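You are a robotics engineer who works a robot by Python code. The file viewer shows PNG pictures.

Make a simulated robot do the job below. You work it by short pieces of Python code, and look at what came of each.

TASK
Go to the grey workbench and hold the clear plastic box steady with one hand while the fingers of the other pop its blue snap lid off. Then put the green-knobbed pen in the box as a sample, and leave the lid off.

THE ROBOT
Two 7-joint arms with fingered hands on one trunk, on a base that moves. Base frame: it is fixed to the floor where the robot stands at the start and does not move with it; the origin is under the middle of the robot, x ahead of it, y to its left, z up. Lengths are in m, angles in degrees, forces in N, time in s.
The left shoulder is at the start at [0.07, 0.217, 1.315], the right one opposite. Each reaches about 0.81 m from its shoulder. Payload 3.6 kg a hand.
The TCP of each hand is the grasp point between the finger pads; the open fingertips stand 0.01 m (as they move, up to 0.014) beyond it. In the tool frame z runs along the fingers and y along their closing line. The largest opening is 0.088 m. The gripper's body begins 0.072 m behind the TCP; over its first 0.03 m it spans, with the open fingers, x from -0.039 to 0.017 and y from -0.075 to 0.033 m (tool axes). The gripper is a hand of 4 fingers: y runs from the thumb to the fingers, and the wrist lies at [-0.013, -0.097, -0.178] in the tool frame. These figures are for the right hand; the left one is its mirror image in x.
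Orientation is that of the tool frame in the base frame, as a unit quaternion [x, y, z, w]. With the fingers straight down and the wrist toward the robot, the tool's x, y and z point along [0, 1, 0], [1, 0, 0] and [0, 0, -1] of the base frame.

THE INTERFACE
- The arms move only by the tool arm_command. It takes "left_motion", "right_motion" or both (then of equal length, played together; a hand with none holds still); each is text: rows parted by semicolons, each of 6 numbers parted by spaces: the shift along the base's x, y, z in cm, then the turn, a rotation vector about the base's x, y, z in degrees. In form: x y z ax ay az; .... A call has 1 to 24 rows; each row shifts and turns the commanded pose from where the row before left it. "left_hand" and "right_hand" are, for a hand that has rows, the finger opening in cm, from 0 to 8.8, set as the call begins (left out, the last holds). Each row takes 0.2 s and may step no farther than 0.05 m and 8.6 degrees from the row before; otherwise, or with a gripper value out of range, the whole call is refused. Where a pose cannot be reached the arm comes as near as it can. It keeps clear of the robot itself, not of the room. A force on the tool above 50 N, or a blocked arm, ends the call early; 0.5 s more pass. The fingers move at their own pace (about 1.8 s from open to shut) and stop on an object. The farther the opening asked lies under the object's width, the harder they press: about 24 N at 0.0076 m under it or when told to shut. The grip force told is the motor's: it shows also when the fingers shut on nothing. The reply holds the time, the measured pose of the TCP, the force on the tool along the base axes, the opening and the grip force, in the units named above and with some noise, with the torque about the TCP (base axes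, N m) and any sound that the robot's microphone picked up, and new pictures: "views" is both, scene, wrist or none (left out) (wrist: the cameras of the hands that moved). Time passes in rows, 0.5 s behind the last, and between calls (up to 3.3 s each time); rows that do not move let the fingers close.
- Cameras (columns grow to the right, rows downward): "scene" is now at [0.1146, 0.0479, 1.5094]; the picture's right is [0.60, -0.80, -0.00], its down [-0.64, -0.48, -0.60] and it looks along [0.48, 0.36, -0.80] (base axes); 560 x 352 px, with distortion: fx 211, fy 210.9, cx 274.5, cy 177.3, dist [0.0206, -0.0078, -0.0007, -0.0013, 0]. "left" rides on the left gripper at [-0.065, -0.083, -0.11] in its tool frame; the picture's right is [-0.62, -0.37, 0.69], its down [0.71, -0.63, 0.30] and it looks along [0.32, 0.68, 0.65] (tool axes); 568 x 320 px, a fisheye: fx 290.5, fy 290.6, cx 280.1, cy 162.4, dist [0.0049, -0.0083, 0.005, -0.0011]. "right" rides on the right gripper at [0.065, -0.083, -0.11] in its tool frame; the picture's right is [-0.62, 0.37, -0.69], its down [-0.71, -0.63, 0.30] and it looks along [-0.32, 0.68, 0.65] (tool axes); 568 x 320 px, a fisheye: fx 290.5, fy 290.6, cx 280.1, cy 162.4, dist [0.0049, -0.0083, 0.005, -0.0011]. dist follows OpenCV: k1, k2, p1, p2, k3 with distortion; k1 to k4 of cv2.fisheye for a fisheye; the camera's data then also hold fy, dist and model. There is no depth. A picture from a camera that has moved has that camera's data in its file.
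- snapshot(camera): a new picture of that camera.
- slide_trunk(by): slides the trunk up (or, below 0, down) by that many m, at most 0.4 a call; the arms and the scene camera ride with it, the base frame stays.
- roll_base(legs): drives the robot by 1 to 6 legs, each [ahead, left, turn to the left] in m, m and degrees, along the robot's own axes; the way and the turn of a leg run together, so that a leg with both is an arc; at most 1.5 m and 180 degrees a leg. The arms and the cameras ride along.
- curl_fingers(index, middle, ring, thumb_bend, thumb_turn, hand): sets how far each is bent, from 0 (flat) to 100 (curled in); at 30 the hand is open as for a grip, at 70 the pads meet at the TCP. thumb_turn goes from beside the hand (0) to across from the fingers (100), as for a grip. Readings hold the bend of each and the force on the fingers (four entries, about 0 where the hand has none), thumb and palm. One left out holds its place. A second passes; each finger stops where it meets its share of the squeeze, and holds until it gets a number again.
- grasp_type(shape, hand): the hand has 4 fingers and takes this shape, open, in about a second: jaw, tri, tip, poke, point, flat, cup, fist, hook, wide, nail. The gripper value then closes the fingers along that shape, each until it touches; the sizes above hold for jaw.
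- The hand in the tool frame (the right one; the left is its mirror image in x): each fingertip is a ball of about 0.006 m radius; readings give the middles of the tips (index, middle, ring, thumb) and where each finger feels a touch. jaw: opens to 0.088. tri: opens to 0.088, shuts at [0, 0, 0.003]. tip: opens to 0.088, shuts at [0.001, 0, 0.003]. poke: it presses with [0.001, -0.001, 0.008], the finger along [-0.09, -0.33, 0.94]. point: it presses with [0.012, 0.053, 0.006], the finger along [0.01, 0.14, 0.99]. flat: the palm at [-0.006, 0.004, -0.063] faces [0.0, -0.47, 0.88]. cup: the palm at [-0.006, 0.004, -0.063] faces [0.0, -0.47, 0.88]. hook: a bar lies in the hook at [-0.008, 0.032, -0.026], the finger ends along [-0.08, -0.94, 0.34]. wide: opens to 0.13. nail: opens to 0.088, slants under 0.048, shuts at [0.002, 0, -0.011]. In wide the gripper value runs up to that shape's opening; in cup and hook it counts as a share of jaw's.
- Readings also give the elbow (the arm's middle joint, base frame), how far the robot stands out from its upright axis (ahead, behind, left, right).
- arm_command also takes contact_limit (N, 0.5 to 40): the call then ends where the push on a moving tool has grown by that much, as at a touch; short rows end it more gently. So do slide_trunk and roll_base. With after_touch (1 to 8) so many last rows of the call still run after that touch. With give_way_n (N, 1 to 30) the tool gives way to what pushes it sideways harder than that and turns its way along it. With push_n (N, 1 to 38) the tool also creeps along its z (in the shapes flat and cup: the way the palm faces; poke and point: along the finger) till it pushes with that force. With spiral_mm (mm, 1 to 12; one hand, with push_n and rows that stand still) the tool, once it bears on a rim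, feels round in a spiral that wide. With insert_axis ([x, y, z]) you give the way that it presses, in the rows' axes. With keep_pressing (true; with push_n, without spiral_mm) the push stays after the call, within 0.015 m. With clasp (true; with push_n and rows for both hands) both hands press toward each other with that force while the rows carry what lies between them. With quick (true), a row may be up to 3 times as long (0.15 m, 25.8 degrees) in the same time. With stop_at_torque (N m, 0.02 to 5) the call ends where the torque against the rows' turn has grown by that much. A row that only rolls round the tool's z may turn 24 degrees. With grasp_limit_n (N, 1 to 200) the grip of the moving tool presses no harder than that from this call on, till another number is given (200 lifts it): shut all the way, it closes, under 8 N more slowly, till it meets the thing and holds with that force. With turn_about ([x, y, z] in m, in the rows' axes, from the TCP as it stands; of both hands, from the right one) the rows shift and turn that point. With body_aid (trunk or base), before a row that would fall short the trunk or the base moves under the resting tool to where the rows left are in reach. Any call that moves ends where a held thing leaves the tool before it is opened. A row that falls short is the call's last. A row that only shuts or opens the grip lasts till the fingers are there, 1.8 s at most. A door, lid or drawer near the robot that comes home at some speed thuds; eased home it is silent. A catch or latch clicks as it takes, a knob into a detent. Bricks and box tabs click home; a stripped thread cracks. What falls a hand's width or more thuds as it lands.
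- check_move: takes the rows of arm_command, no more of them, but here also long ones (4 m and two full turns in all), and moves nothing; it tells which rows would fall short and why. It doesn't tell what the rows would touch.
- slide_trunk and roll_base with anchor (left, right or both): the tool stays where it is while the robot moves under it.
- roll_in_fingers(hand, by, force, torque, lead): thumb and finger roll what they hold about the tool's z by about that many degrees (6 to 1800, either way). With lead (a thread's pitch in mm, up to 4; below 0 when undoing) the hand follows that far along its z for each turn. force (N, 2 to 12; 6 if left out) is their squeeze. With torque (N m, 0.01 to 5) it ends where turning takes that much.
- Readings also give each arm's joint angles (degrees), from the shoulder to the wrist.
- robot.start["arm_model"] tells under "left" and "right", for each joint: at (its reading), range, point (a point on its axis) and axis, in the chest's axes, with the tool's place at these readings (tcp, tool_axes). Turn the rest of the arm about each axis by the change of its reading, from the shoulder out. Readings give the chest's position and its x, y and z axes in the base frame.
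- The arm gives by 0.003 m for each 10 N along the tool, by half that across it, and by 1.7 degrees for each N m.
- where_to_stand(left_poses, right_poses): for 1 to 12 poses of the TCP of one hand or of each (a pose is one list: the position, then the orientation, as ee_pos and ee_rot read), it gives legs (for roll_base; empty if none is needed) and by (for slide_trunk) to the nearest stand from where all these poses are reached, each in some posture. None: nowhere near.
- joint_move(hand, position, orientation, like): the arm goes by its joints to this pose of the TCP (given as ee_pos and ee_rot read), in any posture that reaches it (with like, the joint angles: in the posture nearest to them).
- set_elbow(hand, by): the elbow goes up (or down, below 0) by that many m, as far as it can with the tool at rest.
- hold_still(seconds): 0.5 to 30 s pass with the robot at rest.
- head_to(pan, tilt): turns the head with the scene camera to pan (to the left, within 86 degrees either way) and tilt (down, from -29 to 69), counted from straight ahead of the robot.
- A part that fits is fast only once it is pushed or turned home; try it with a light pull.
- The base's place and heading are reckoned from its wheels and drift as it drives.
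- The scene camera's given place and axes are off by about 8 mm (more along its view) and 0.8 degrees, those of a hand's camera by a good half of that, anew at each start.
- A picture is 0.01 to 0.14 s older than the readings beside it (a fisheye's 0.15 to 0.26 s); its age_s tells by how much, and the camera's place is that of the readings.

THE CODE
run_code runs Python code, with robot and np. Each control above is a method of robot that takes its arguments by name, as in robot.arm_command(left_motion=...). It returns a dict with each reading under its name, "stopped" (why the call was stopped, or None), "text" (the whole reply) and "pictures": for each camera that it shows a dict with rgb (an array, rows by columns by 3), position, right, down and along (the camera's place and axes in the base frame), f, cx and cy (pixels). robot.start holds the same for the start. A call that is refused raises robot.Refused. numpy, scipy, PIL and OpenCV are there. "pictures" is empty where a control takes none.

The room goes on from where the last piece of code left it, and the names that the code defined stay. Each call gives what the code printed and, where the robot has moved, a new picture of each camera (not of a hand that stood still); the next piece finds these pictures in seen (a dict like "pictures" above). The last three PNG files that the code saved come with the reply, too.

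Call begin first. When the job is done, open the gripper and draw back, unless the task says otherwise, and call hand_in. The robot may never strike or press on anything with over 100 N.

Request:
begin()

```text
The code runs in /workdir/runs/start0.
clock: 0.0
left_ee_pos: [0.4494, 0.3706, 1.192]
left_ee_rot: [0.707, 0.707, 0.0, 0.0]
left_wrist_force: [0.4, -0.2, -0.2]
left_ft_torque: [0.0, -0.02, 0.0]
left_opening: 0.0877
left_grip_force: 0.1
left_shape: jaw
left_bend: [30.0, 30.0, 30.0, 30.0, 97.0]
left_finger forces: [0.0, 0.0, 0.1, 0.1, 0.0, 0.0]
left_fingertips: [[-0.0046, 0.0489, 0.0018], [0.0088, 0.0505, 0.0028], [0.0226, 0.0503, -0.0004], [0.0, -0.0506, 0.0002]]
left_joint angles: [12.2, 42.1, 22.3, 125.0, 48.4, -105.0, 9.2]
left_elbow: [0.1394, 0.4111, 1.1281]
right_ee_pos: [0.5516, -0.137, 1.2543]
right_ee_rot: [0.707, 0.708, 0.0, 0.0]
right_wrist_force: [-0.4, 0.5, -0.1]
right_ft_torque: [0.03, 0.02, -0.02]
right_opening: 0.0876
right_grip_force: 0.0
right_shape: jaw
right_bend: [30.0, 30.0, 30.0, 30.0, 97.0]
right_finger forces: [0.0, 0.1, 0.1, 0.0, 0.0, 0.0]
right_fingertips: [[0.0047, 0.0487, 0.0015], [-0.0098, 0.0492, 0.0027], [-0.0225, 0.0495, -0.0002], [-0.0008, -0.05, 0.0012]]
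right_joint angles: [54.7, 17.4, -23.7, 106.2, 24.9, -114.3, 29.7]
right_elbow: [0.3032, -0.2902, 1.183]
trunk travel left (down, up): [-0.805, 0.135]
robot x, y, heading: [-0.0026, -0.002, -0.2]
stands out: [0.616, 0.32, 0.482, 0.372]
chest position: [-0.0006, 0.0009, 1.315]
chest axes: [[1.0, 0.0, -0.0002], [0.0, 1.0, -0.0001], [0.0002, 0.0001, 1.0]]
head pan, tilt: [36.6, 53.3]
at 0 s; pictures: scene, right, left
```

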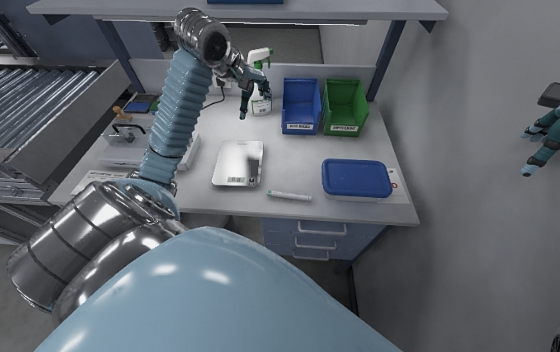

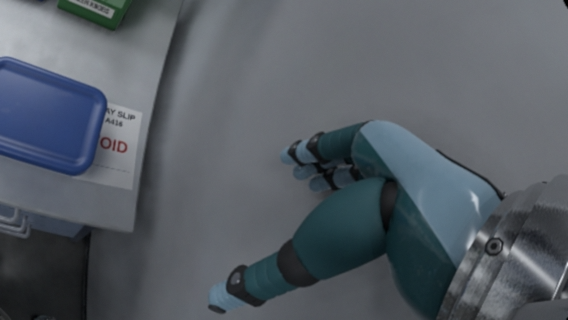

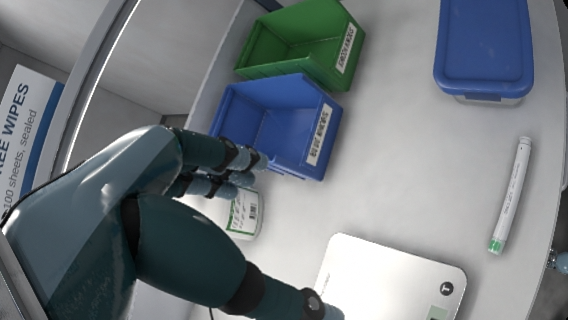

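```python
import cv2, json
from PIL import Image
s=robot.start
for k,v in s.items():
    if k not in('pictures',): print(k, str(v)[:1500])
for c,p in s['pictures'].items():
    print(c,{k:v for k,v in p.items() if k!='rgb'})
def save(p,name,sc=3,crop=None):
    im=p['rgb'] if isinstance(p,dict) else p
    if crop: im=im[crop[1]:crop[3],crop[0]:crop[2]]
    im=cv2.resize(np.ascontiguousarray(im),None,fx=sc,fy=sc,interpolation=cv2.INTER_CUBIC)
    Image.fromarray(im).save(name)
save(s['pictures']['scene'],'a.png',3)
save(s['pictures']['left'],'b.png',3)
save(s['pictures']['right'],'c.png',3)
```

```text
stopped None
text clock: 0.0
left_ee_pos: [0.4494, 0.3706, 1.192]
left_ee_rot: [0.707, 0.707, 0.0, 0.0]
left_wrist_force: [0.4, -0.2, -0.2]
left_ft_torque: [0.0, -0.02, 0.0]
left_opening: 0.0877
left_grip_force: 0.1
left_shape: jaw
left_bend: [30.0, 30.0, 30.0, 30.0, 97.0]
left_finger forces: [0.0, 0.0, 0.1, 0.1, 0.0, 0.0]
left_fingertips: [[-0.0046, 0.0489, 0.0018], [0.0088, 0.0505, 0.0028], [0.0226, 0.0503, -0.0004], [0.0, -0.0506, 0.0002]]
left_joint angles: [12.2, 42.1, 22.3, 125.0, 48.4, -105.0, 9.2]
left_elbow: [0.1394, 0.4111, 1.1281]
right_ee_pos: [0.5516, -0.137, 1.2543]
right_ee_rot: [0.707, 0.708, 0.0, 0.0]
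right_wrist_force: [-0.4, 0.5, -0.1]
right_ft_torque: [0.03, 0.02, -0.02]
right_opening: 0.0876
right_grip_force: 0.0
right_shape: jaw
right_bend: [30.0, 30.0, 30.0, 30.0, 97.0]
right_finger forces: [0.0, 0.1, 0.1, 0.0, 0.0, 0.0]
right_fingertips: [[0.0047, 0.0487, 0.0015], [-0.0098, 0.0492, 0.0027], [-0.0225, 0.0495, -0.0002], [-0.0008, -0.05, 0.0012]]
right_joint angles: [54.7, 17.4, -23.7, 106.2, 24.9, -114.3, 29.7]
right_elbow: [0.3032, -0.2902, 1.183]
trunk travel left (down, up): [-0.805, 0.135]
robot x, y, heading: [-0.0026, -0.002, -0.2]
stands out: [0.616, 0.32, 0.482, 0.372]
chest position: [-0.0006, 0.0009, 1.315]
chest axes: [[1.0, 0.0, -0.0002], [0.0, 1.0, -0.0001], [0.0002, 0.0001, 1.0]]
head pan, tilt: [36.6, 53.3]
clock 0.0
left_ee_pos [0.4494, 0.3706, 1.192]
left_ee_rot [0.707, 0.707, 0.0, 0.0]
left_wrist_force [0.4, -0.2, -0.2]
left_ft_torque [0.0, -0.02, 0.0]
left_opening 0.0877
left_grip_force 0.1
left_shape jaw
left_bend [30.0, 30.0, 30.0, 30.0, 97.0]
left_finger forces [0.0, 0.0, 0.1, 0.1, 0.0, 0.0]
left_fingertips [[-0.0046, 0.0489, 0.0018], [0.0088, 0.0505, 0.0028], [0.0226, 0.0503, -0.0004], [0.0, -0.0506, 0.0002]]
left_joint angles [12.2, 42.1, 22.3, 125.0, 48.4, -105.0, 9.2]
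left_elbow [0.1394, 0.4111, 1.1281]
right_ee_pos [0.5516, -0.137, 1.2543]
right_ee_rot [0.707, 0.708, 0.0, 0.0]
right_wrist_force [-0.4, 0.5, -0.1]
right_ft_torque [0.03, 0.02, -0.02]
right_opening 0.0876
right_grip_force 0.0
right_shape jaw
right_bend [30.0, 30.0, 30.0, 30.0, 97.0]
right_finger forces [0.0, 0.1, 0.1, 0.0, 0.0, 0.0]
right_fingertips [[0.0047, 0.0487, 0.0015], [-0.0098, 0.0492, 0.0027], [-0.0225, 0.0495, -0.0002], [-0.0008, -0.05, 0.0012]]
right_joint angles [54.7, 17.4, -23.7, 106.2, 24.9, -114.3, 29.7]
right_elbow [0.3032, -0.2902, 1.183]
trunk travel left (down, up) [-0.805, 0.135]
robot x, y, heading [-0.0026, -0.002, -0.2]
stands out [0.616, 0.32, 0.482, 0.372]
chest position [-0.0006, 0.0009, 1.315]
chest axes [[1.0, 0.0, -0.0002], [0.0, 1.0, -0.0001], [0.0002, 0.0001, 1.0]]
head pan, tilt [36.6, 53.3]
arm_model {'left': {'at': [12.23, 42.14, 22.26, 125.02, 48.43, -104.96, 9.23], 'range': [[-66.0, 170.0], [-23.0, 147.0], [-147.0, 147.0], [2.0, 144.0], [-164.0, 164.0], [-115.0, 115.0], [-172.0, 172.0]], 'point': [[0.0698, 0.1491, 0.0], [0.0698, 0.2171, 0.0], [0.0828, 0.2729, -0.0602], [0.1382, 0.4113, -0.1879], [0.2188, 0.416, -0.1172], [0.3519, 0.382, 0.054], [0.3849, 0.382, 0.0101]], 'axis': [[0.0, -1.0, -0.0001], [0.9773, 0.0, 0.2121], [-0.1573, -0.671, 0.7246], [0.5019, -0.6862, -0.5265], [-0.6063, 0.155, -0.78], [-0.1284, -0.987, -0.0963], [-0.6017, 0.0003, 0.7988]], 'slides': [False, False, False, False, False, False, False], 'tcp': [0.4487, 0.3693, -0.1238], 'tool_axes': [[0.0003, 1.0, -0.0002], [1.0, -0.0003, -0.0002], [-0.0002, -0.0002, -1.0]]}, 'right': {'at': [54.72, 17.41, -23.66, 106.17, 24.86, -114.3, 29.69], 'range': [[-66.0, 170.0], [-23.0, 147.0], [-147.0, 147.0], [2.0, 144.0], [-164.0, 164.0], [-115.0, 115.0], [-172.0, 172.0]], 'point':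 [[0.0698, -0.1492, 0.0], [0.0698, -0.2173, 0.0], [0.1345, -0.2422, -0.0458], [0.304, -0.2891, -0.1329], [0.3707, -0.2477, -0.0597], [0.4552, -0.1487, 0.117], [0.4883, -0.1487, 0.0731]], 'axis': [[0.0, -1.0, -0.0001], [-0.5774, 0.0001, -0.8165], [0.7791, -0.2992, -0.5509], [0.0079, -0.874, 0.4859], [0.3851, 0.4511, 0.8051], [0.3952, -0.869, 0.2978], [0.6016, -0.0002, -0.7988]], 'slides': [False, False, False, False, False, False, False], 'tcp': [0.5521, -0.1361, -0.0608], 'tool_axes': [[0.0005, 1.0, 0.0002], [1.0, -0.0005, -0.0002], [-
scene {'position': array([0.1146, 0.0479, 1.5094]), 'right': array([ 5.964e-01, -8.027e-01, -1.000e-04]), 'down': array([-0.6437, -0.4782, -0.5974]), 'along': array([ 0.4795,  0.3564, -0.8019]), 'f': 211.0, 'cx': 274.5, 'cy': 177.3, 'fy': 210.9, 'dist': array([ 0.0206, -0.0078, -0.0007, -0.0013,  0.    ]), 'model': 'radial', 'age_s': 0.018}
right {'position': array([ 0.469 , -0.0715,  1.365 ]), 'right': array([ 0.3673, -0.6209,  0.6925]), 'down': array([-0.6314, -0.7132, -0.3046]), 'along': array([ 0.683 , -0.3254, -0.6539]), 'f': 290.5, 'cx': 280.1, 'cy': 162.4, 'fy': 290.6, 'dist': array([ 0.0049, -0.0083,  0.005 , -0.0011]), 'model': 'fisheye', 'age_s': 0.219}
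left {'position': array([0.3677, 0.3046, 1.2989]), 'right': array([-0.3694, -0.6194, -0.6927]), 'down': array([-0.63  ,  0.7149, -0.3032]), 'along': array([ 0.683 ,  0.3245, -0.6543]), 'f': 290.5, 'cx': 280.1, 'cy': 162.4, 'fy': 290.6, 'dist': array([ 0.0049, -0.0083,  0.005 , -0.0011]), 'model': 'fisheye', 'age_s': 0.208}
at 0 s; pictures: a.png, b.png, c.png
```

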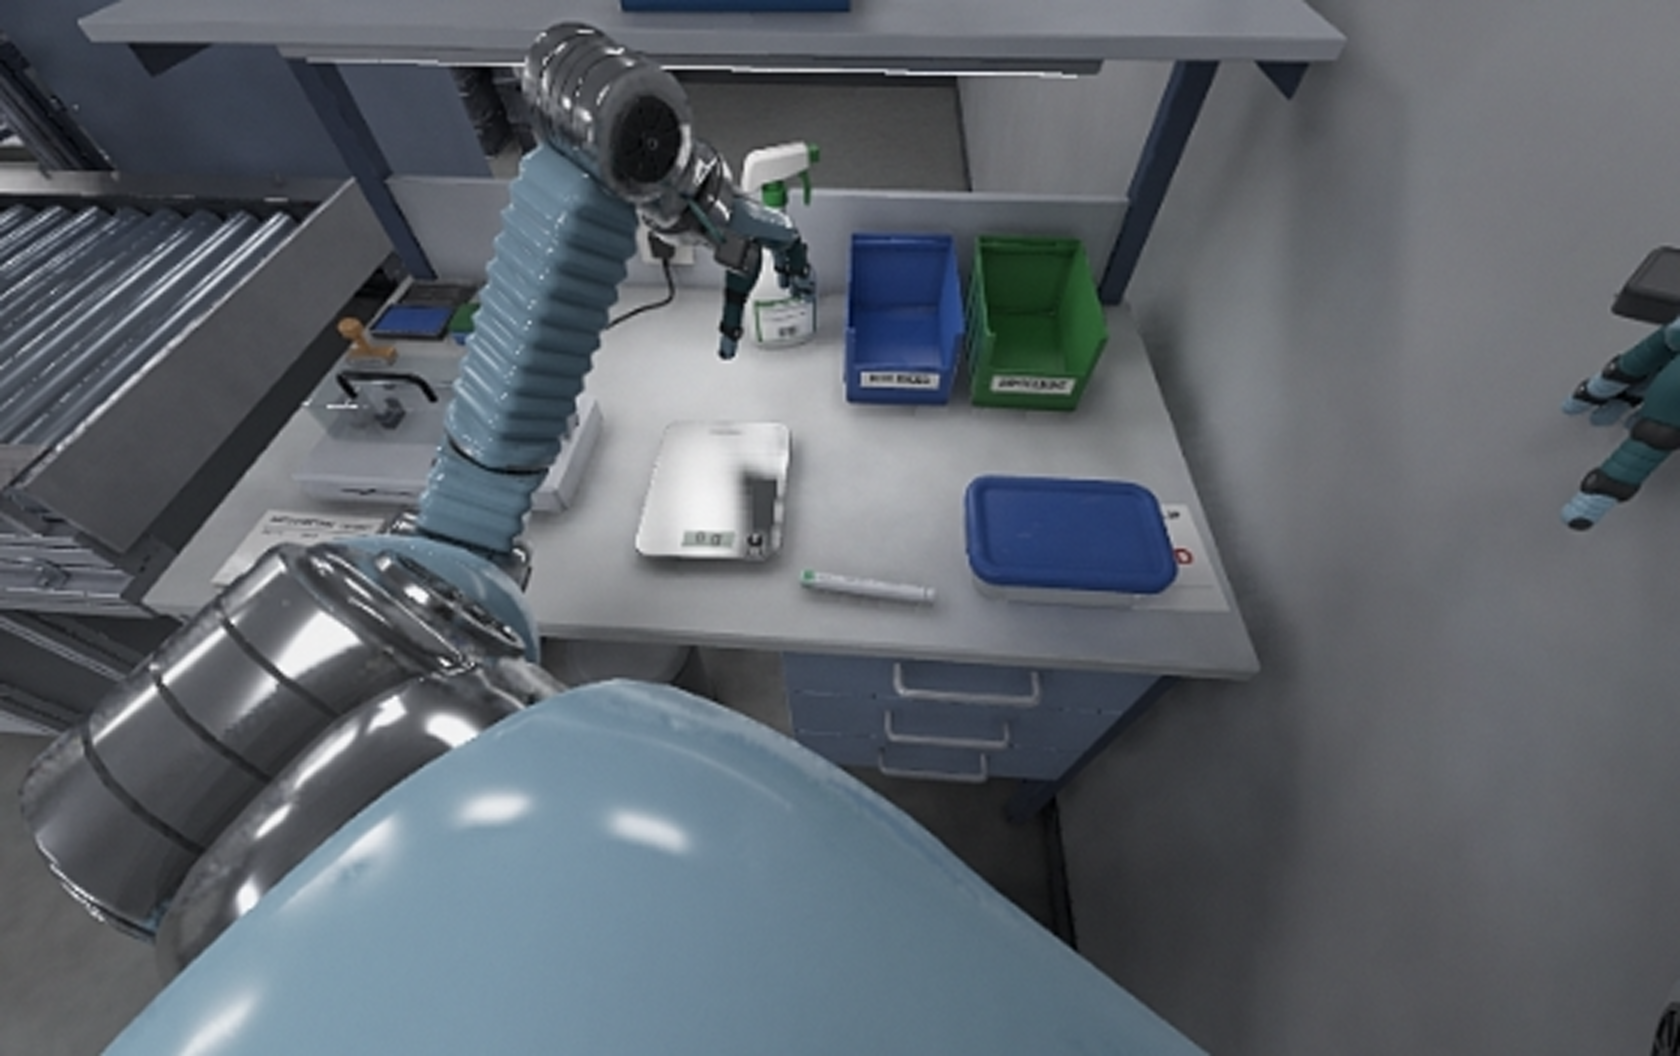

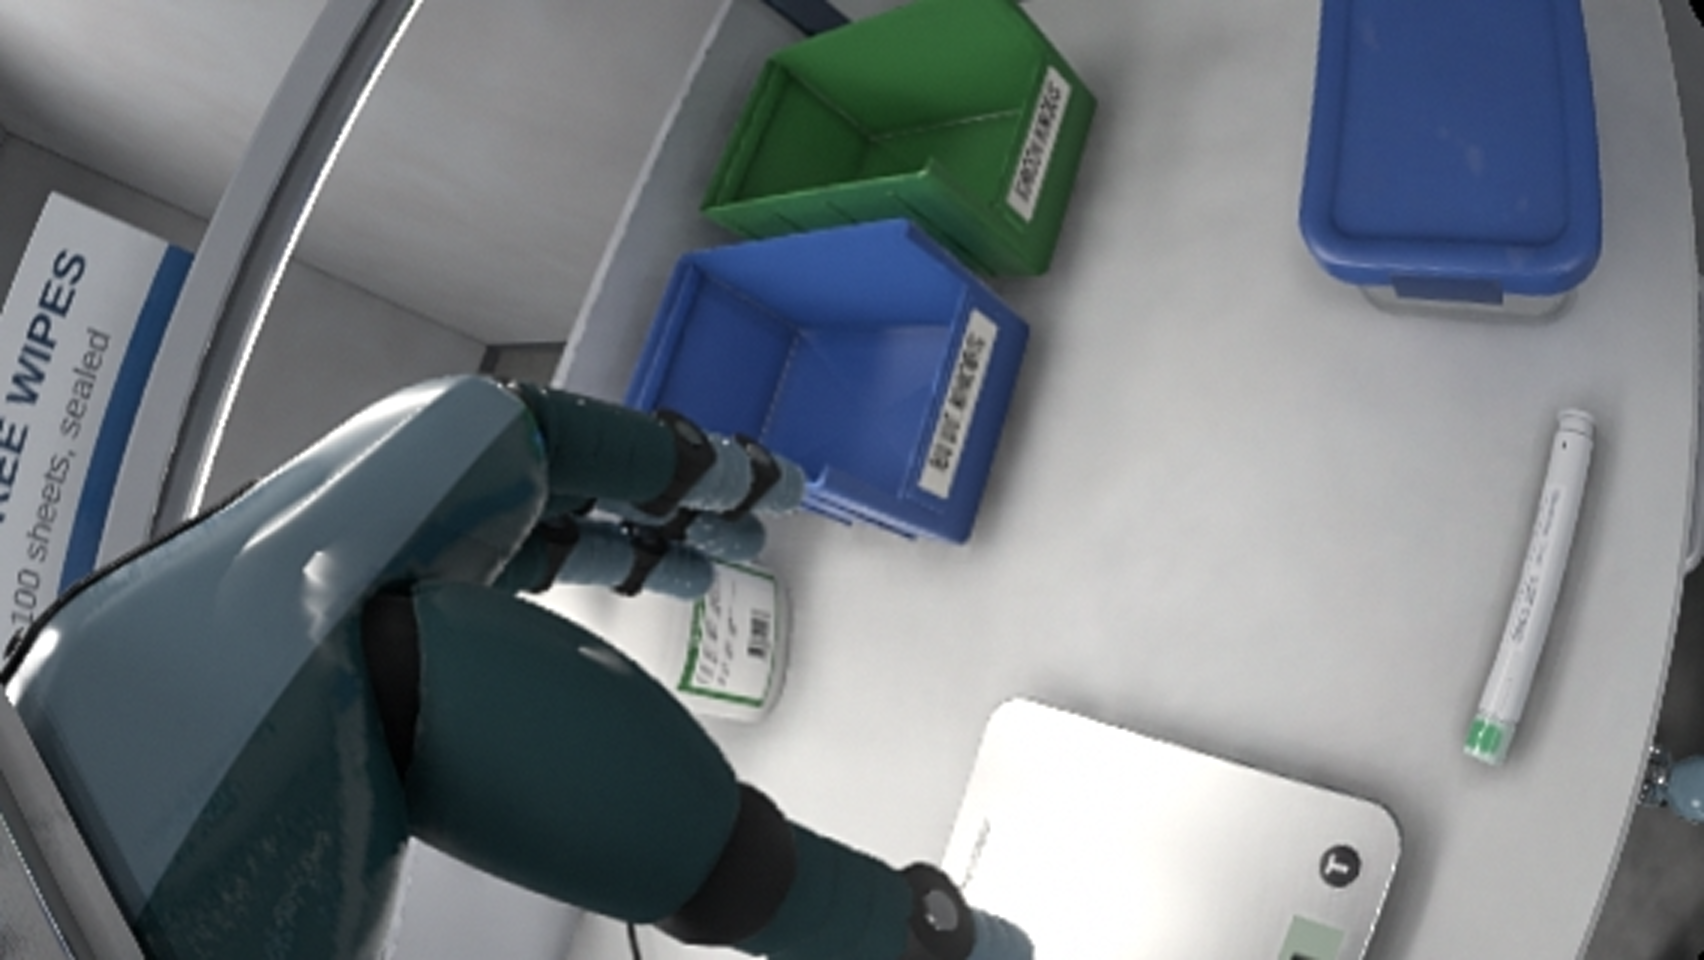

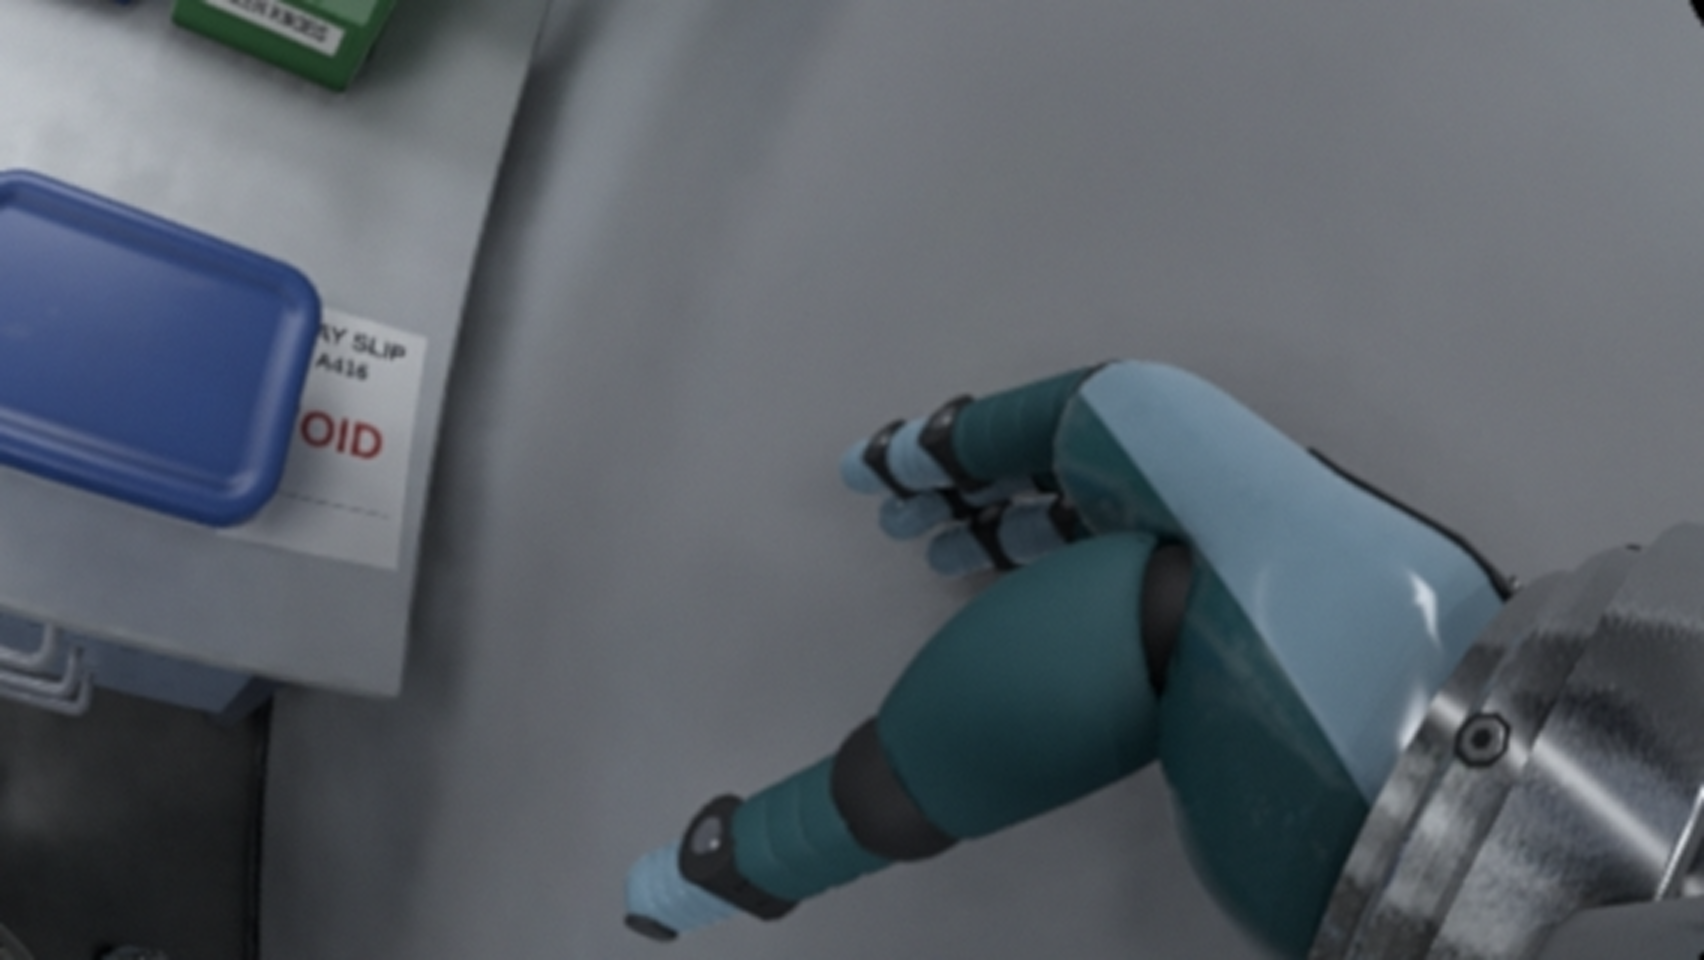

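```python
from scipy.spatial.transform import Rotation as Rot
np.set_printoptions(precision=4,suppress=True,linewidth=150)
def Kmat(p): return np.array([[p['f'],0,p['cx']],[0,p.get('fy',p['f']),p['cy']],[0,0,1.]])
def ray(p,u,v):
    pt=np.array([[[u,v]]],float)
    if p['model']=='fisheye':
        x=(u-p['cx'])/p['f']; y=(v-p['cy'])/p['fy']; td=np.hypot(x,y); k=p['dist']; t=td
        for i in range(20):
            t=td/(1+k[0]*t**2+k[1]*t**4+k[2]*t**6+k[3]*t**8)
        d=np.array([np.sin(t)*x/max(td,1e-9),np.sin(t)*y/max(td,1e-9),np.cos(t)])
    else:
        n=cv2.undistortPoints(pt,Kmat(p),np.array(p['dist'],float))[0,0]
        d=np.array([n[0],n[1],1.])
    d=d[0]*np.array(p['right'])+d[1]*np.array(p['down'])+d[2]*np.array(p['along'])
    return np.array(p['position']),d/np.linalg.norm(d)
def proj(p,X):
    X=np.atleast_2d(np.array(X,float))-p['position']
    c=np.stack([X@p['right'],X@p['down'],X@p['along']],1)
    if p['model']=='fisheye':
        r=np.hypot(c[:,0],c[:,1]); t=np.arctan2(r,c[:,2]); k=p['dist']
        td=t*(1+k[0]*t**2+k[1]*t**4+k[2]*t**6+k[3]*t**8)
        return np.stack([p['cx']+p['f']*td*c[:,0]/np.maximum(r,1e-9),p['cy']+p['fy']*td*c[:,1]/np.maximum(r,1e-9)],1)
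    o,_=cv2.projectPoints(c.reshape(-1,1,3),np.zeros(3),np.zeros(3),Kmat(p),np.array(p['dist'],float))
    return o[:,0]
def onz(p,u,v,z):
    o,d=ray(p,u,v); return o+d*(z-o[2])/d[2]
def tri(*obs):
    A=np.zeros((3,3));b=np.zeros(3);rs=[]
    for p,u,v in obs:
        o,d=ray(p,u,v);M=np.eye(3)-np.outer(d,d);A+=M;b+=M@o;rs.append((o,M))
    X=np.linalg.solve(A,b)
    return X,[round(float(np.linalg.norm(M@(X-o))),4) for o,M in rs]
def px(u,v,sc=3,o=(0,0)): return ((u+.5)/sc-.5+o[0],(v+.5)/sc-.5+o[1])
S0,L0,R0=[s['pictures'][k] for k in('scene','left','right')]
print('pen green',tri((S0,*px(808,577)),(L0,*px(1486,738))))
print('pen end',tri((S0,*px(933,596)),(L0,*px(1577,415))))
print('bench corner',tri((S0,*px(1258,668)),(R0,*px(402,686))))
print('paper corner',tri((S0,*px(1229,611)),(R0,*px(396,570))))
print('paper corner2',tri((S0,*px(1187,505)),(R0,*px(427,338))))
print('green bin',tri((S0,*px(1075,410)),(R0,*px(343,91))))
print('scale T',tri((S0,*px(756,541)),(L0,*px(1340,866))))
```

```text
pen green (array([0.4025, 0.2974, 0.9152]), [0.0102, 0.0102])
pen end (array([0.4695, 0.1717, 0.9051]), [0.0082, 0.0082])
bench corner (array([ 0.5961, -0.1372,  0.913 ]), [0.0025, 0.0025])
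paper corner (array([ 0.6378, -0.0935,  0.9227]), [0.0015, 0.0015])
paper corner2 (array([ 0.7451, -0.012 ,  0.9325]), [0.0001, 0.0001])
green bin (array([0.8195, 0.1577, 0.931 ]), [0.002, 0.002])
scale T (array([0.4019, 0.3732, 0.9251]), [0.0116, 0.0116])
at 0 s; pictures: none, as the robot has not moved
```

```python
for n,uv in dict(fr=(1258,666),fm=(545,625),fl=(145,598),br=(1128,305),lidFL=(975,585),lidFR=(1175,590),lidBL=(970,478),lidBR=(1150,483)).items():
    print(n,onz(S0,*px(*uv),0.91),onz(S0,*px(*uv),0.97))
print('wall base',onz(S0,*px(1075,945),0),onz(S0,*px(1060,810),0), onz(S0,*px(965,90),0))
print('leg',onz(S0,*px(1015,820),0))
r=robot.head_to(pan=-40,tilt=45); save(r['pictures']['scene'],'a.png',2)
r=robot.head_to(pan=80,tilt=40); save(r['pictures']['scene'],'b.png',2)
r=robot.head_to(pan=20,tilt=15); save(r['pictures']['scene'],'c.png',2)
```

```text
fr [ 0.6001 -0.1399  0.91  ] [ 0.5515 -0.1211  0.97  ]
fm [0.1985 0.4793 0.91  ] [0.1901 0.4362 0.97  ]
fl [-0.0351  0.8501  0.91  ] [-0.0201  0.7698  0.97  ]
br [1.1282 0.1952 0.91  ] [1.0268 0.1804 0.97  ]
lidFL [0.5148 0.1368 0.91  ] [0.4747 0.1279 0.97  ]
lidFR [ 0.6404 -0.0429  0.91  ] [ 0.5877 -0.0338  0.97  ]
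lidBL [0.6518 0.2184 0.91  ] [0.598  0.2014 0.97  ]
lidBR [0.778  0.0339 0.91  ] [0.7116 0.0353 0.97  ]
wall base [ 0.4928 -0.2937  0.    ] [ 0.711  -0.1651  0.    ] [4.2309 2.0366 0.    ]
leg [ 0.6319 -0.094   0.    ]
at 6 s; pictures: scene, a.png, b.png, c.png
```

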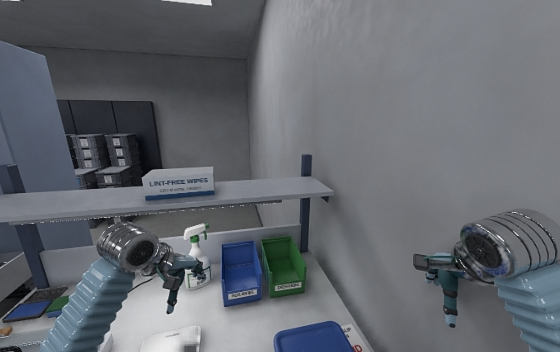

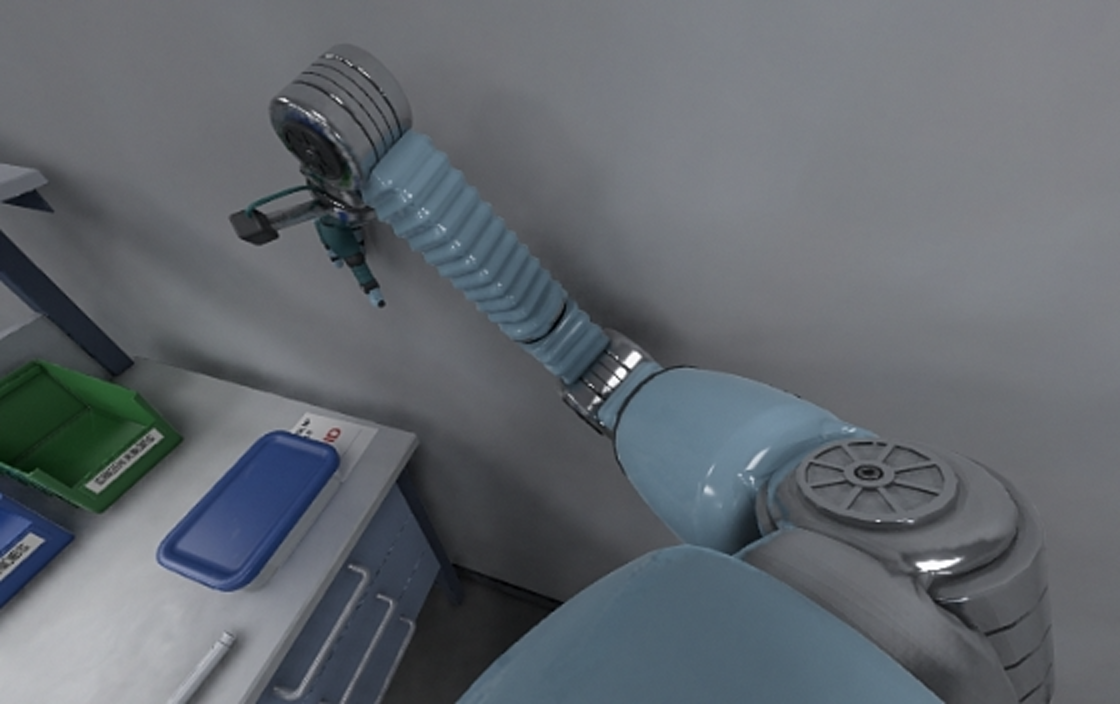

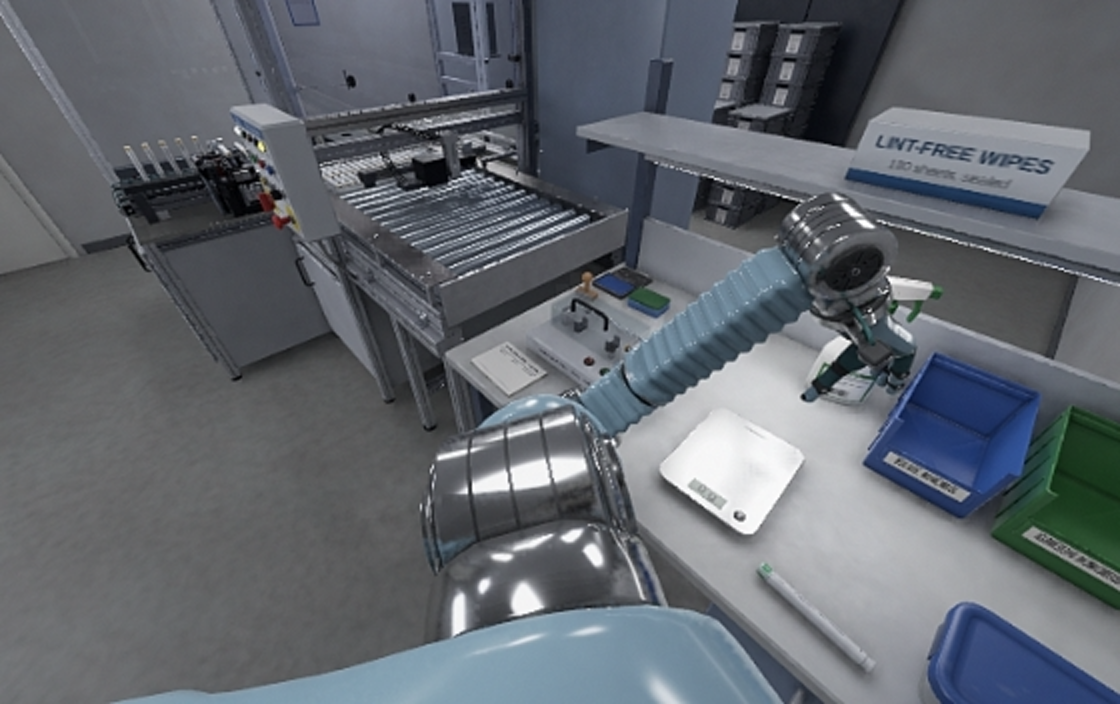

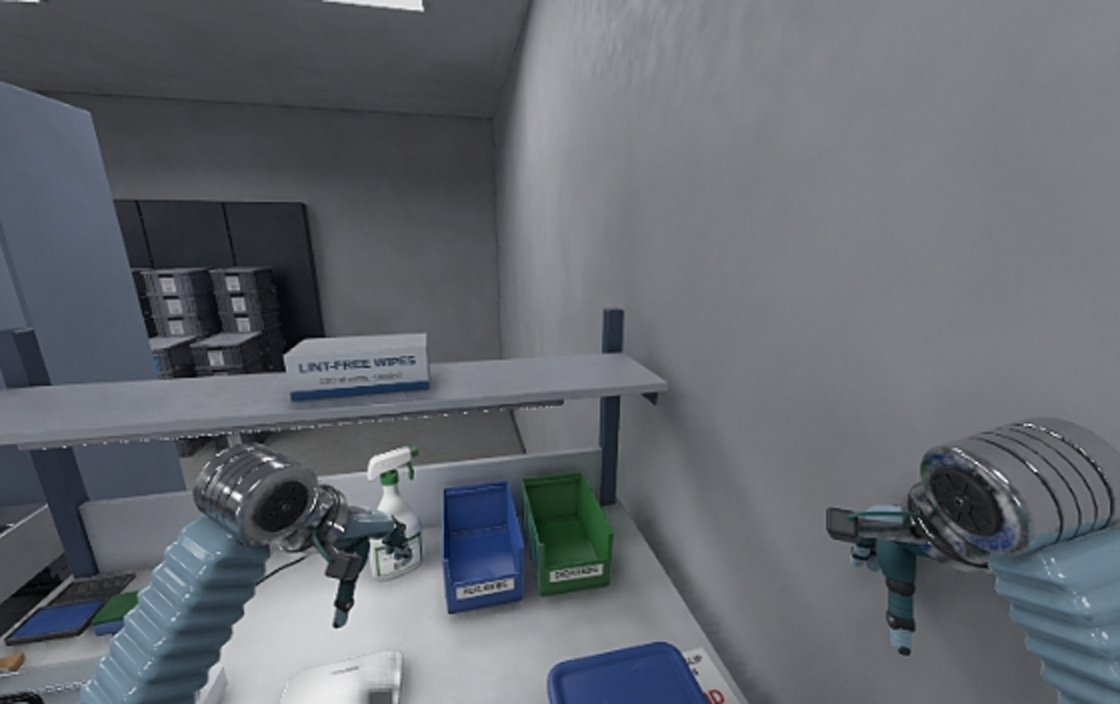

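```python
robot.head_to(pan=-15,tilt=50)
r=robot.roll_base(legs=[[0,0,32.5]])
print(r['text'])
S1=r['pictures']['scene']; save(S1,'a.png',3)
print({k:v for k,v in S1.items() if k!='rgb'})
```

```text
clock: 12.2
left_ee_pos: [0.1765, 0.5534, 1.1917]
left_ee_rot: [0.479, 0.878, -0.001, 0.0]
left_wrist_force: [-0.2, -0.6, -0.2]
left_ft_torque: [0.0, 0.0, 0.02]
left_opening: 0.0876
left_grip_force: 0.0
left_shape: jaw
left_bend: [30.0, 30.0, 30.0, 30.0, 97.0]
left_finger forces: [0.1, 0.0, 0.1, 0.0, 0.1, 0.0]
left_fingertips: [[-0.0046, 0.0489, 0.0018], [0.0088, 0.0505, 0.0028], [0.0226, 0.0503, -0.0004], [0.0, -0.0506, 0.0002]]
left_joint angles: [12.2, 42.1, 22.3, 125.0, 48.4, -105.0, 9.2]
left_elbow: [-0.1054, 0.4205, 1.1295]
right_ee_pos: [0.5387, 0.1852, 1.2539]
right_ee_rot: [0.478, 0.878, -0.001, 0.0]
right_wrist_force: [1.0, 0.0, -0.2]
right_ft_torque: [-0.03, 0.0, 0.0]
right_opening: 0.0876
right_grip_force: 0.1
right_shape: jaw
right_bend: [30.0, 30.0, 30.0, 30.0, 97.0]
right_finger forces: [0.0, 0.1, 0.1, 0.0, 0.0, 0.0]
right_fingertips: [[0.0047, 0.0487, 0.0015], [-0.0098, 0.0492, 0.0027], [-0.0225, 0.0495, -0.0002], [-0.0008, -0.05, 0.0012]]
right_joint angles: [54.7, 17.4, -23.7, 106.2, 24.9, -114.3, 29.7]
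right_elbow: [0.4109, -0.0777, 1.1819]
trunk travel left (down, up): [-0.805, 0.135]
robot x, y, heading: [0.0031, -0.0002, 33.0]
stands out: [0.617, 0.319, 0.481, 0.372]
chest position: [0.0013, -0.0001, 1.3157]
chest axes: [[0.84, 0.5426, -0.0006], [-0.5426, 0.84, 0.0006], [0.0008, -0.0002, 1.0]]
head pan, tilt: [-15.0, 50.0]
{'position': array([0.1229, 0.0525, 1.514 ]), 'right': array([ 0.3067, -0.9518, -0.0004]), 'down': array([-0.73  , -0.2349, -0.6418]), 'along': array([ 0.6108,  0.1972, -0.7668]), 'f': 211.0, 'cx': 274.5, 'cy': 177.3, 'fy': 210.9, 'dist': array([ 0.0206, -0.0078, -0.0007, -0.0013,  0.    ]), 'model': 'radial', 'age_s': 0.035}
at 12 s; pictures: scene, right, left, a.png
```

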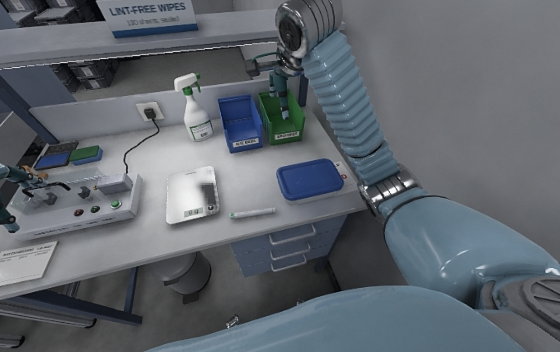

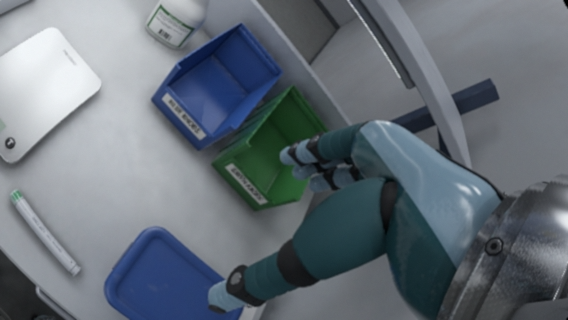

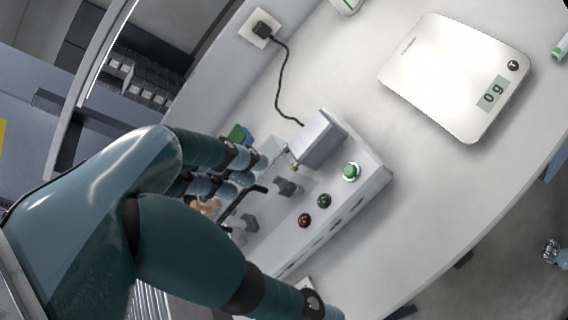

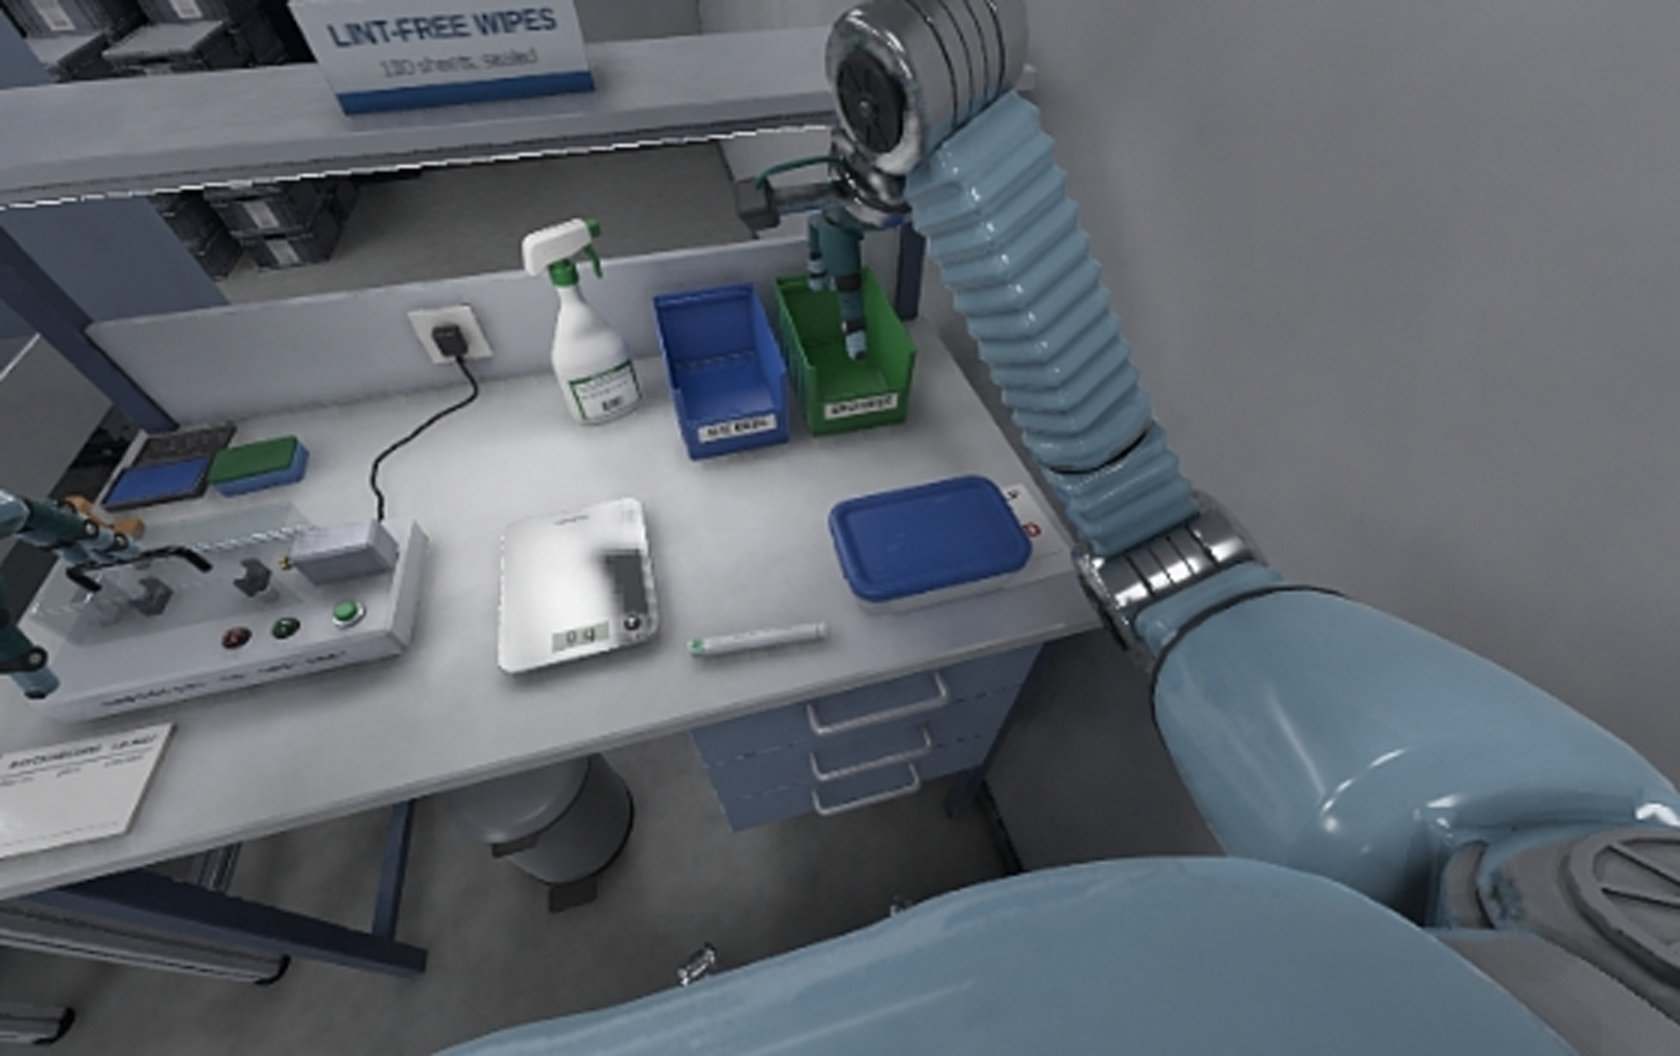

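```python
TH=np.radians(32.7)
RW=Rot.from_euler('z',TH).as_matrix()   # bench frame -> base
def W(X): return RW.T@np.array(X,float)
def B(X): return RW@np.array(X,float)
last=r
def upd(r):
    global last; last=r; return r
def pose(h,r=None):
    r=r or last
    return W(r[h+'_ee_pos']), RW.T@Rot.from_quat(r[h+'_ee_rot']).as_matrix()
def mkR(z,y):
    z=np.array(z,float);z/=np.linalg.norm(z);y=np.array(y,float);y=y-z*(y@z);y/=np.linalg.norm(y)
    return np.stack([np.cross(y,z),y,z],1)
def rowstr(rows): return '; '.join(' '.join('%.3f'%v for v in r) for r in rows)
def mkrows(dp,drv,n):
    return [list(B(dp)*100/n)+list(B(drv)/n)]*n
def delta(h,p=None,R=None):
    p0,R0=pose(h)
    dp=np.zeros(3) if p is None else np.array(p)-p0
    dr=np.zeros(3) if R is None else Rot.from_matrix(R@R0.T).as_rotvec(degrees=True)
    return dp,dr
def brief(r,hs=('left','right')):
    for h in hs:
        p,R=pose(h,r)
        print(h,'p',p,'z',R[:,2].round(2),'y',R[:,1].round(2),'F',W(r[h+'_wrist_force']).round(1),'open',r[h+'_opening'],'grip',r[h+'_grip_force'],'ff',r[h+'_finger forces'])
        print('    q',r[h+'_joint angles'],'elb',W(r[h+'_elbow']).round(3),'bend',r[h+'_bend'])
    if r['stopped']: print('STOPPED',r['stopped'])
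    for l in r['text'].split('\n'):
        k=l.split(':')[0]
        if not(k.startswith(('left_','right_','clock','trunk travel','robot x','stands out','chest','head pan'))) or 'touch' in k: print('   >',l)
def chk(h,p=None,R=None):
    dp,dr=delta(h,p,R)
    r=robot.check_move(**{h+'_motion':rowstr(mkrows(dp,dr,1))})
    print(r['text'])
def go(h,p=None,R=None,step=0.03,ang=6,show=True,**kw):
    dp,dr=delta(h,p,R)
    n=max(1,int(np.ceil(max(np.linalg.norm(dp)/step,np.linalg.norm(dr)/ang))))
    rows=mkrows(dp,dr,n)
    while rows:
        r=upd(robot.arm_command(**{h+'_motion':rowstr(rows[:24])},**kw)); rows=rows[24:]
        if r['stopped']: break
    if show: brief(r,(h,))
    return r
def rel(h,dp,dr=(0,0,0),n=None,show=True,**kw):
    n=n or max(1,int(np.ceil(max(np.linalg.norm(dp)/0.02,np.linalg.norm(dr)/5))))
    r=upd(robot.arm_command(**{h+'_motion':rowstr(mkrows(np.array(dp,float),np.array(dr,float),n))},**kw))
    if show: brief(r,(h,))
    return r
def snap(c):
    r=robot.snapshot(camera=c); return r['pictures'][c]
def triW(*o):
    X,e=tri(*o); return W(X),e
def onzW(p,u,v,z): return W(onz(p,u,v,z))
R1,L1=seen['right'],seen['left']
save(R1,'a.png',3)
brief(last)
for n,uv in dict(fr=(1100,622),fm=(690,718),fl=(0,888)).items(): print(n,onzW(S1,*px(*uv),0.915))
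print(json.dumps(s['arm_model']))
```

```text
left p [0.4475 0.3703 1.1917] z [-0. -0. -1.] y [ 1.  0. -0.] F [-0.5 -0.4 -0.2] open 0.0876 grip 0.0 ff [0.1, 0.0, 0.1, 0.0, 0.1, 0.0]
    q [12.2, 42.1, 22.3, 125.0, 48.4, -105.0, 9.2] elb [0.138 0.411 1.13 ] bend [30.0, 30.0, 30.0, 30.0, 97.0]
right p [ 0.5534 -0.1352  1.2539] z [-0. -0. -1.] y [ 1.  0. -0.] F [ 0.8 -0.5 -0.2] open 0.0876 grip 0.1 ff [0.0, 0.1, 0.1, 0.0, 0.0, 0.0]
    q [54.7, 17.4, -23.7, 106.2, 24.9, -114.3, 29.7] elb [ 0.304 -0.287  1.182] bend [30.0, 30.0, 30.0, 30.0, 97.0]
fr [ 0.4148 -0.4109  0.915 ]
fm [0.4196 0.0393 0.915 ]
fl [0.4186 0.6104 0.915 ]
{"left": {"at": [12.23, 42.14, 22.26, 125.02, 48.43, -104.96, 9.23], "range": [[-66.0, 170.0], [-23.0, 147.0], [-147.0, 147.0], [2.0, 144.0], [-164.0, 164.0], [-115.0, 115.0], [-172.0, 172.0]], "point": [[0.0698, 0.1491, 0.0], [0.0698, 0.2171, 0.0], [0.0828, 0.2729, -0.0602], [0.1382, 0.4113, -0.1879], [0.2188, 0.416, -0.1172], [0.3519, 0.382, 0.054], [0.3849, 0.382, 0.0101]], "axis": [[0.0, -1.0, -0.0001], [0.9773, 0.0, 0.2121], [-0.1573, -0.671, 0.7246], [0.5019, -0.6862, -0.5265], [-0.6063, 0.155, -0.78], [-0.1284, -0.987, -0.0963], [-0.6017, 0.0003, 0.7988]], "slides": [false, false, false, false, false, false, false], "tcp": [0.4487, 0.3693, -0.1238], "tool_axes": [[0.0003, 1.0, -0.0002], [1.0, -0.0003, -0.0002], [-0.0002, -0.0002, -1.0]]}, "right": {"at": [54.72, 17.41, -23.66, 106.17, 24.86, -114.3, 29.69], "range": [[-66.0, 170.0], [-23.0, 147.0], [-147.0, 147.0], [2.0, 144.0], [-164.0, 164.0], [-115.0, 115.0], [-172.0, 172.0]], "point": [[0.0698, -0.1492, 0.0], [0.0698, -0.2173, 0.0], [0.1345, -0.2422, -0.0458], [0.304, -0.2891, -0.1329], [0.3707, -0.2477, -0.0597], [0.4552, -0.1487, 0.117], [0.4883, -0.1487, 0.0731]], "axis": [[0.0, -1.0, -0.0001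], [-0.5774, 0.0001, -0.8165], [0.7791, -0.2992, -0.5509], [0.0079, -0.874, 0.4859], [0.3851, 0.4511, 0.8051], [0.3952, -0.869, 0.2978], [0.6016, -0.0002, -0.7988]], "slides": [false, false, false, false, false, false, false], "tcp": [0.5521, -0.1361, -0.0608], "tool_axes": [[0.0005, 1.0, 0.0002], [1.0, -0.0005, -0.0002], [-0.0002, 0.0002, -1.0]]}}
at 12 s; pictures: a.png
```

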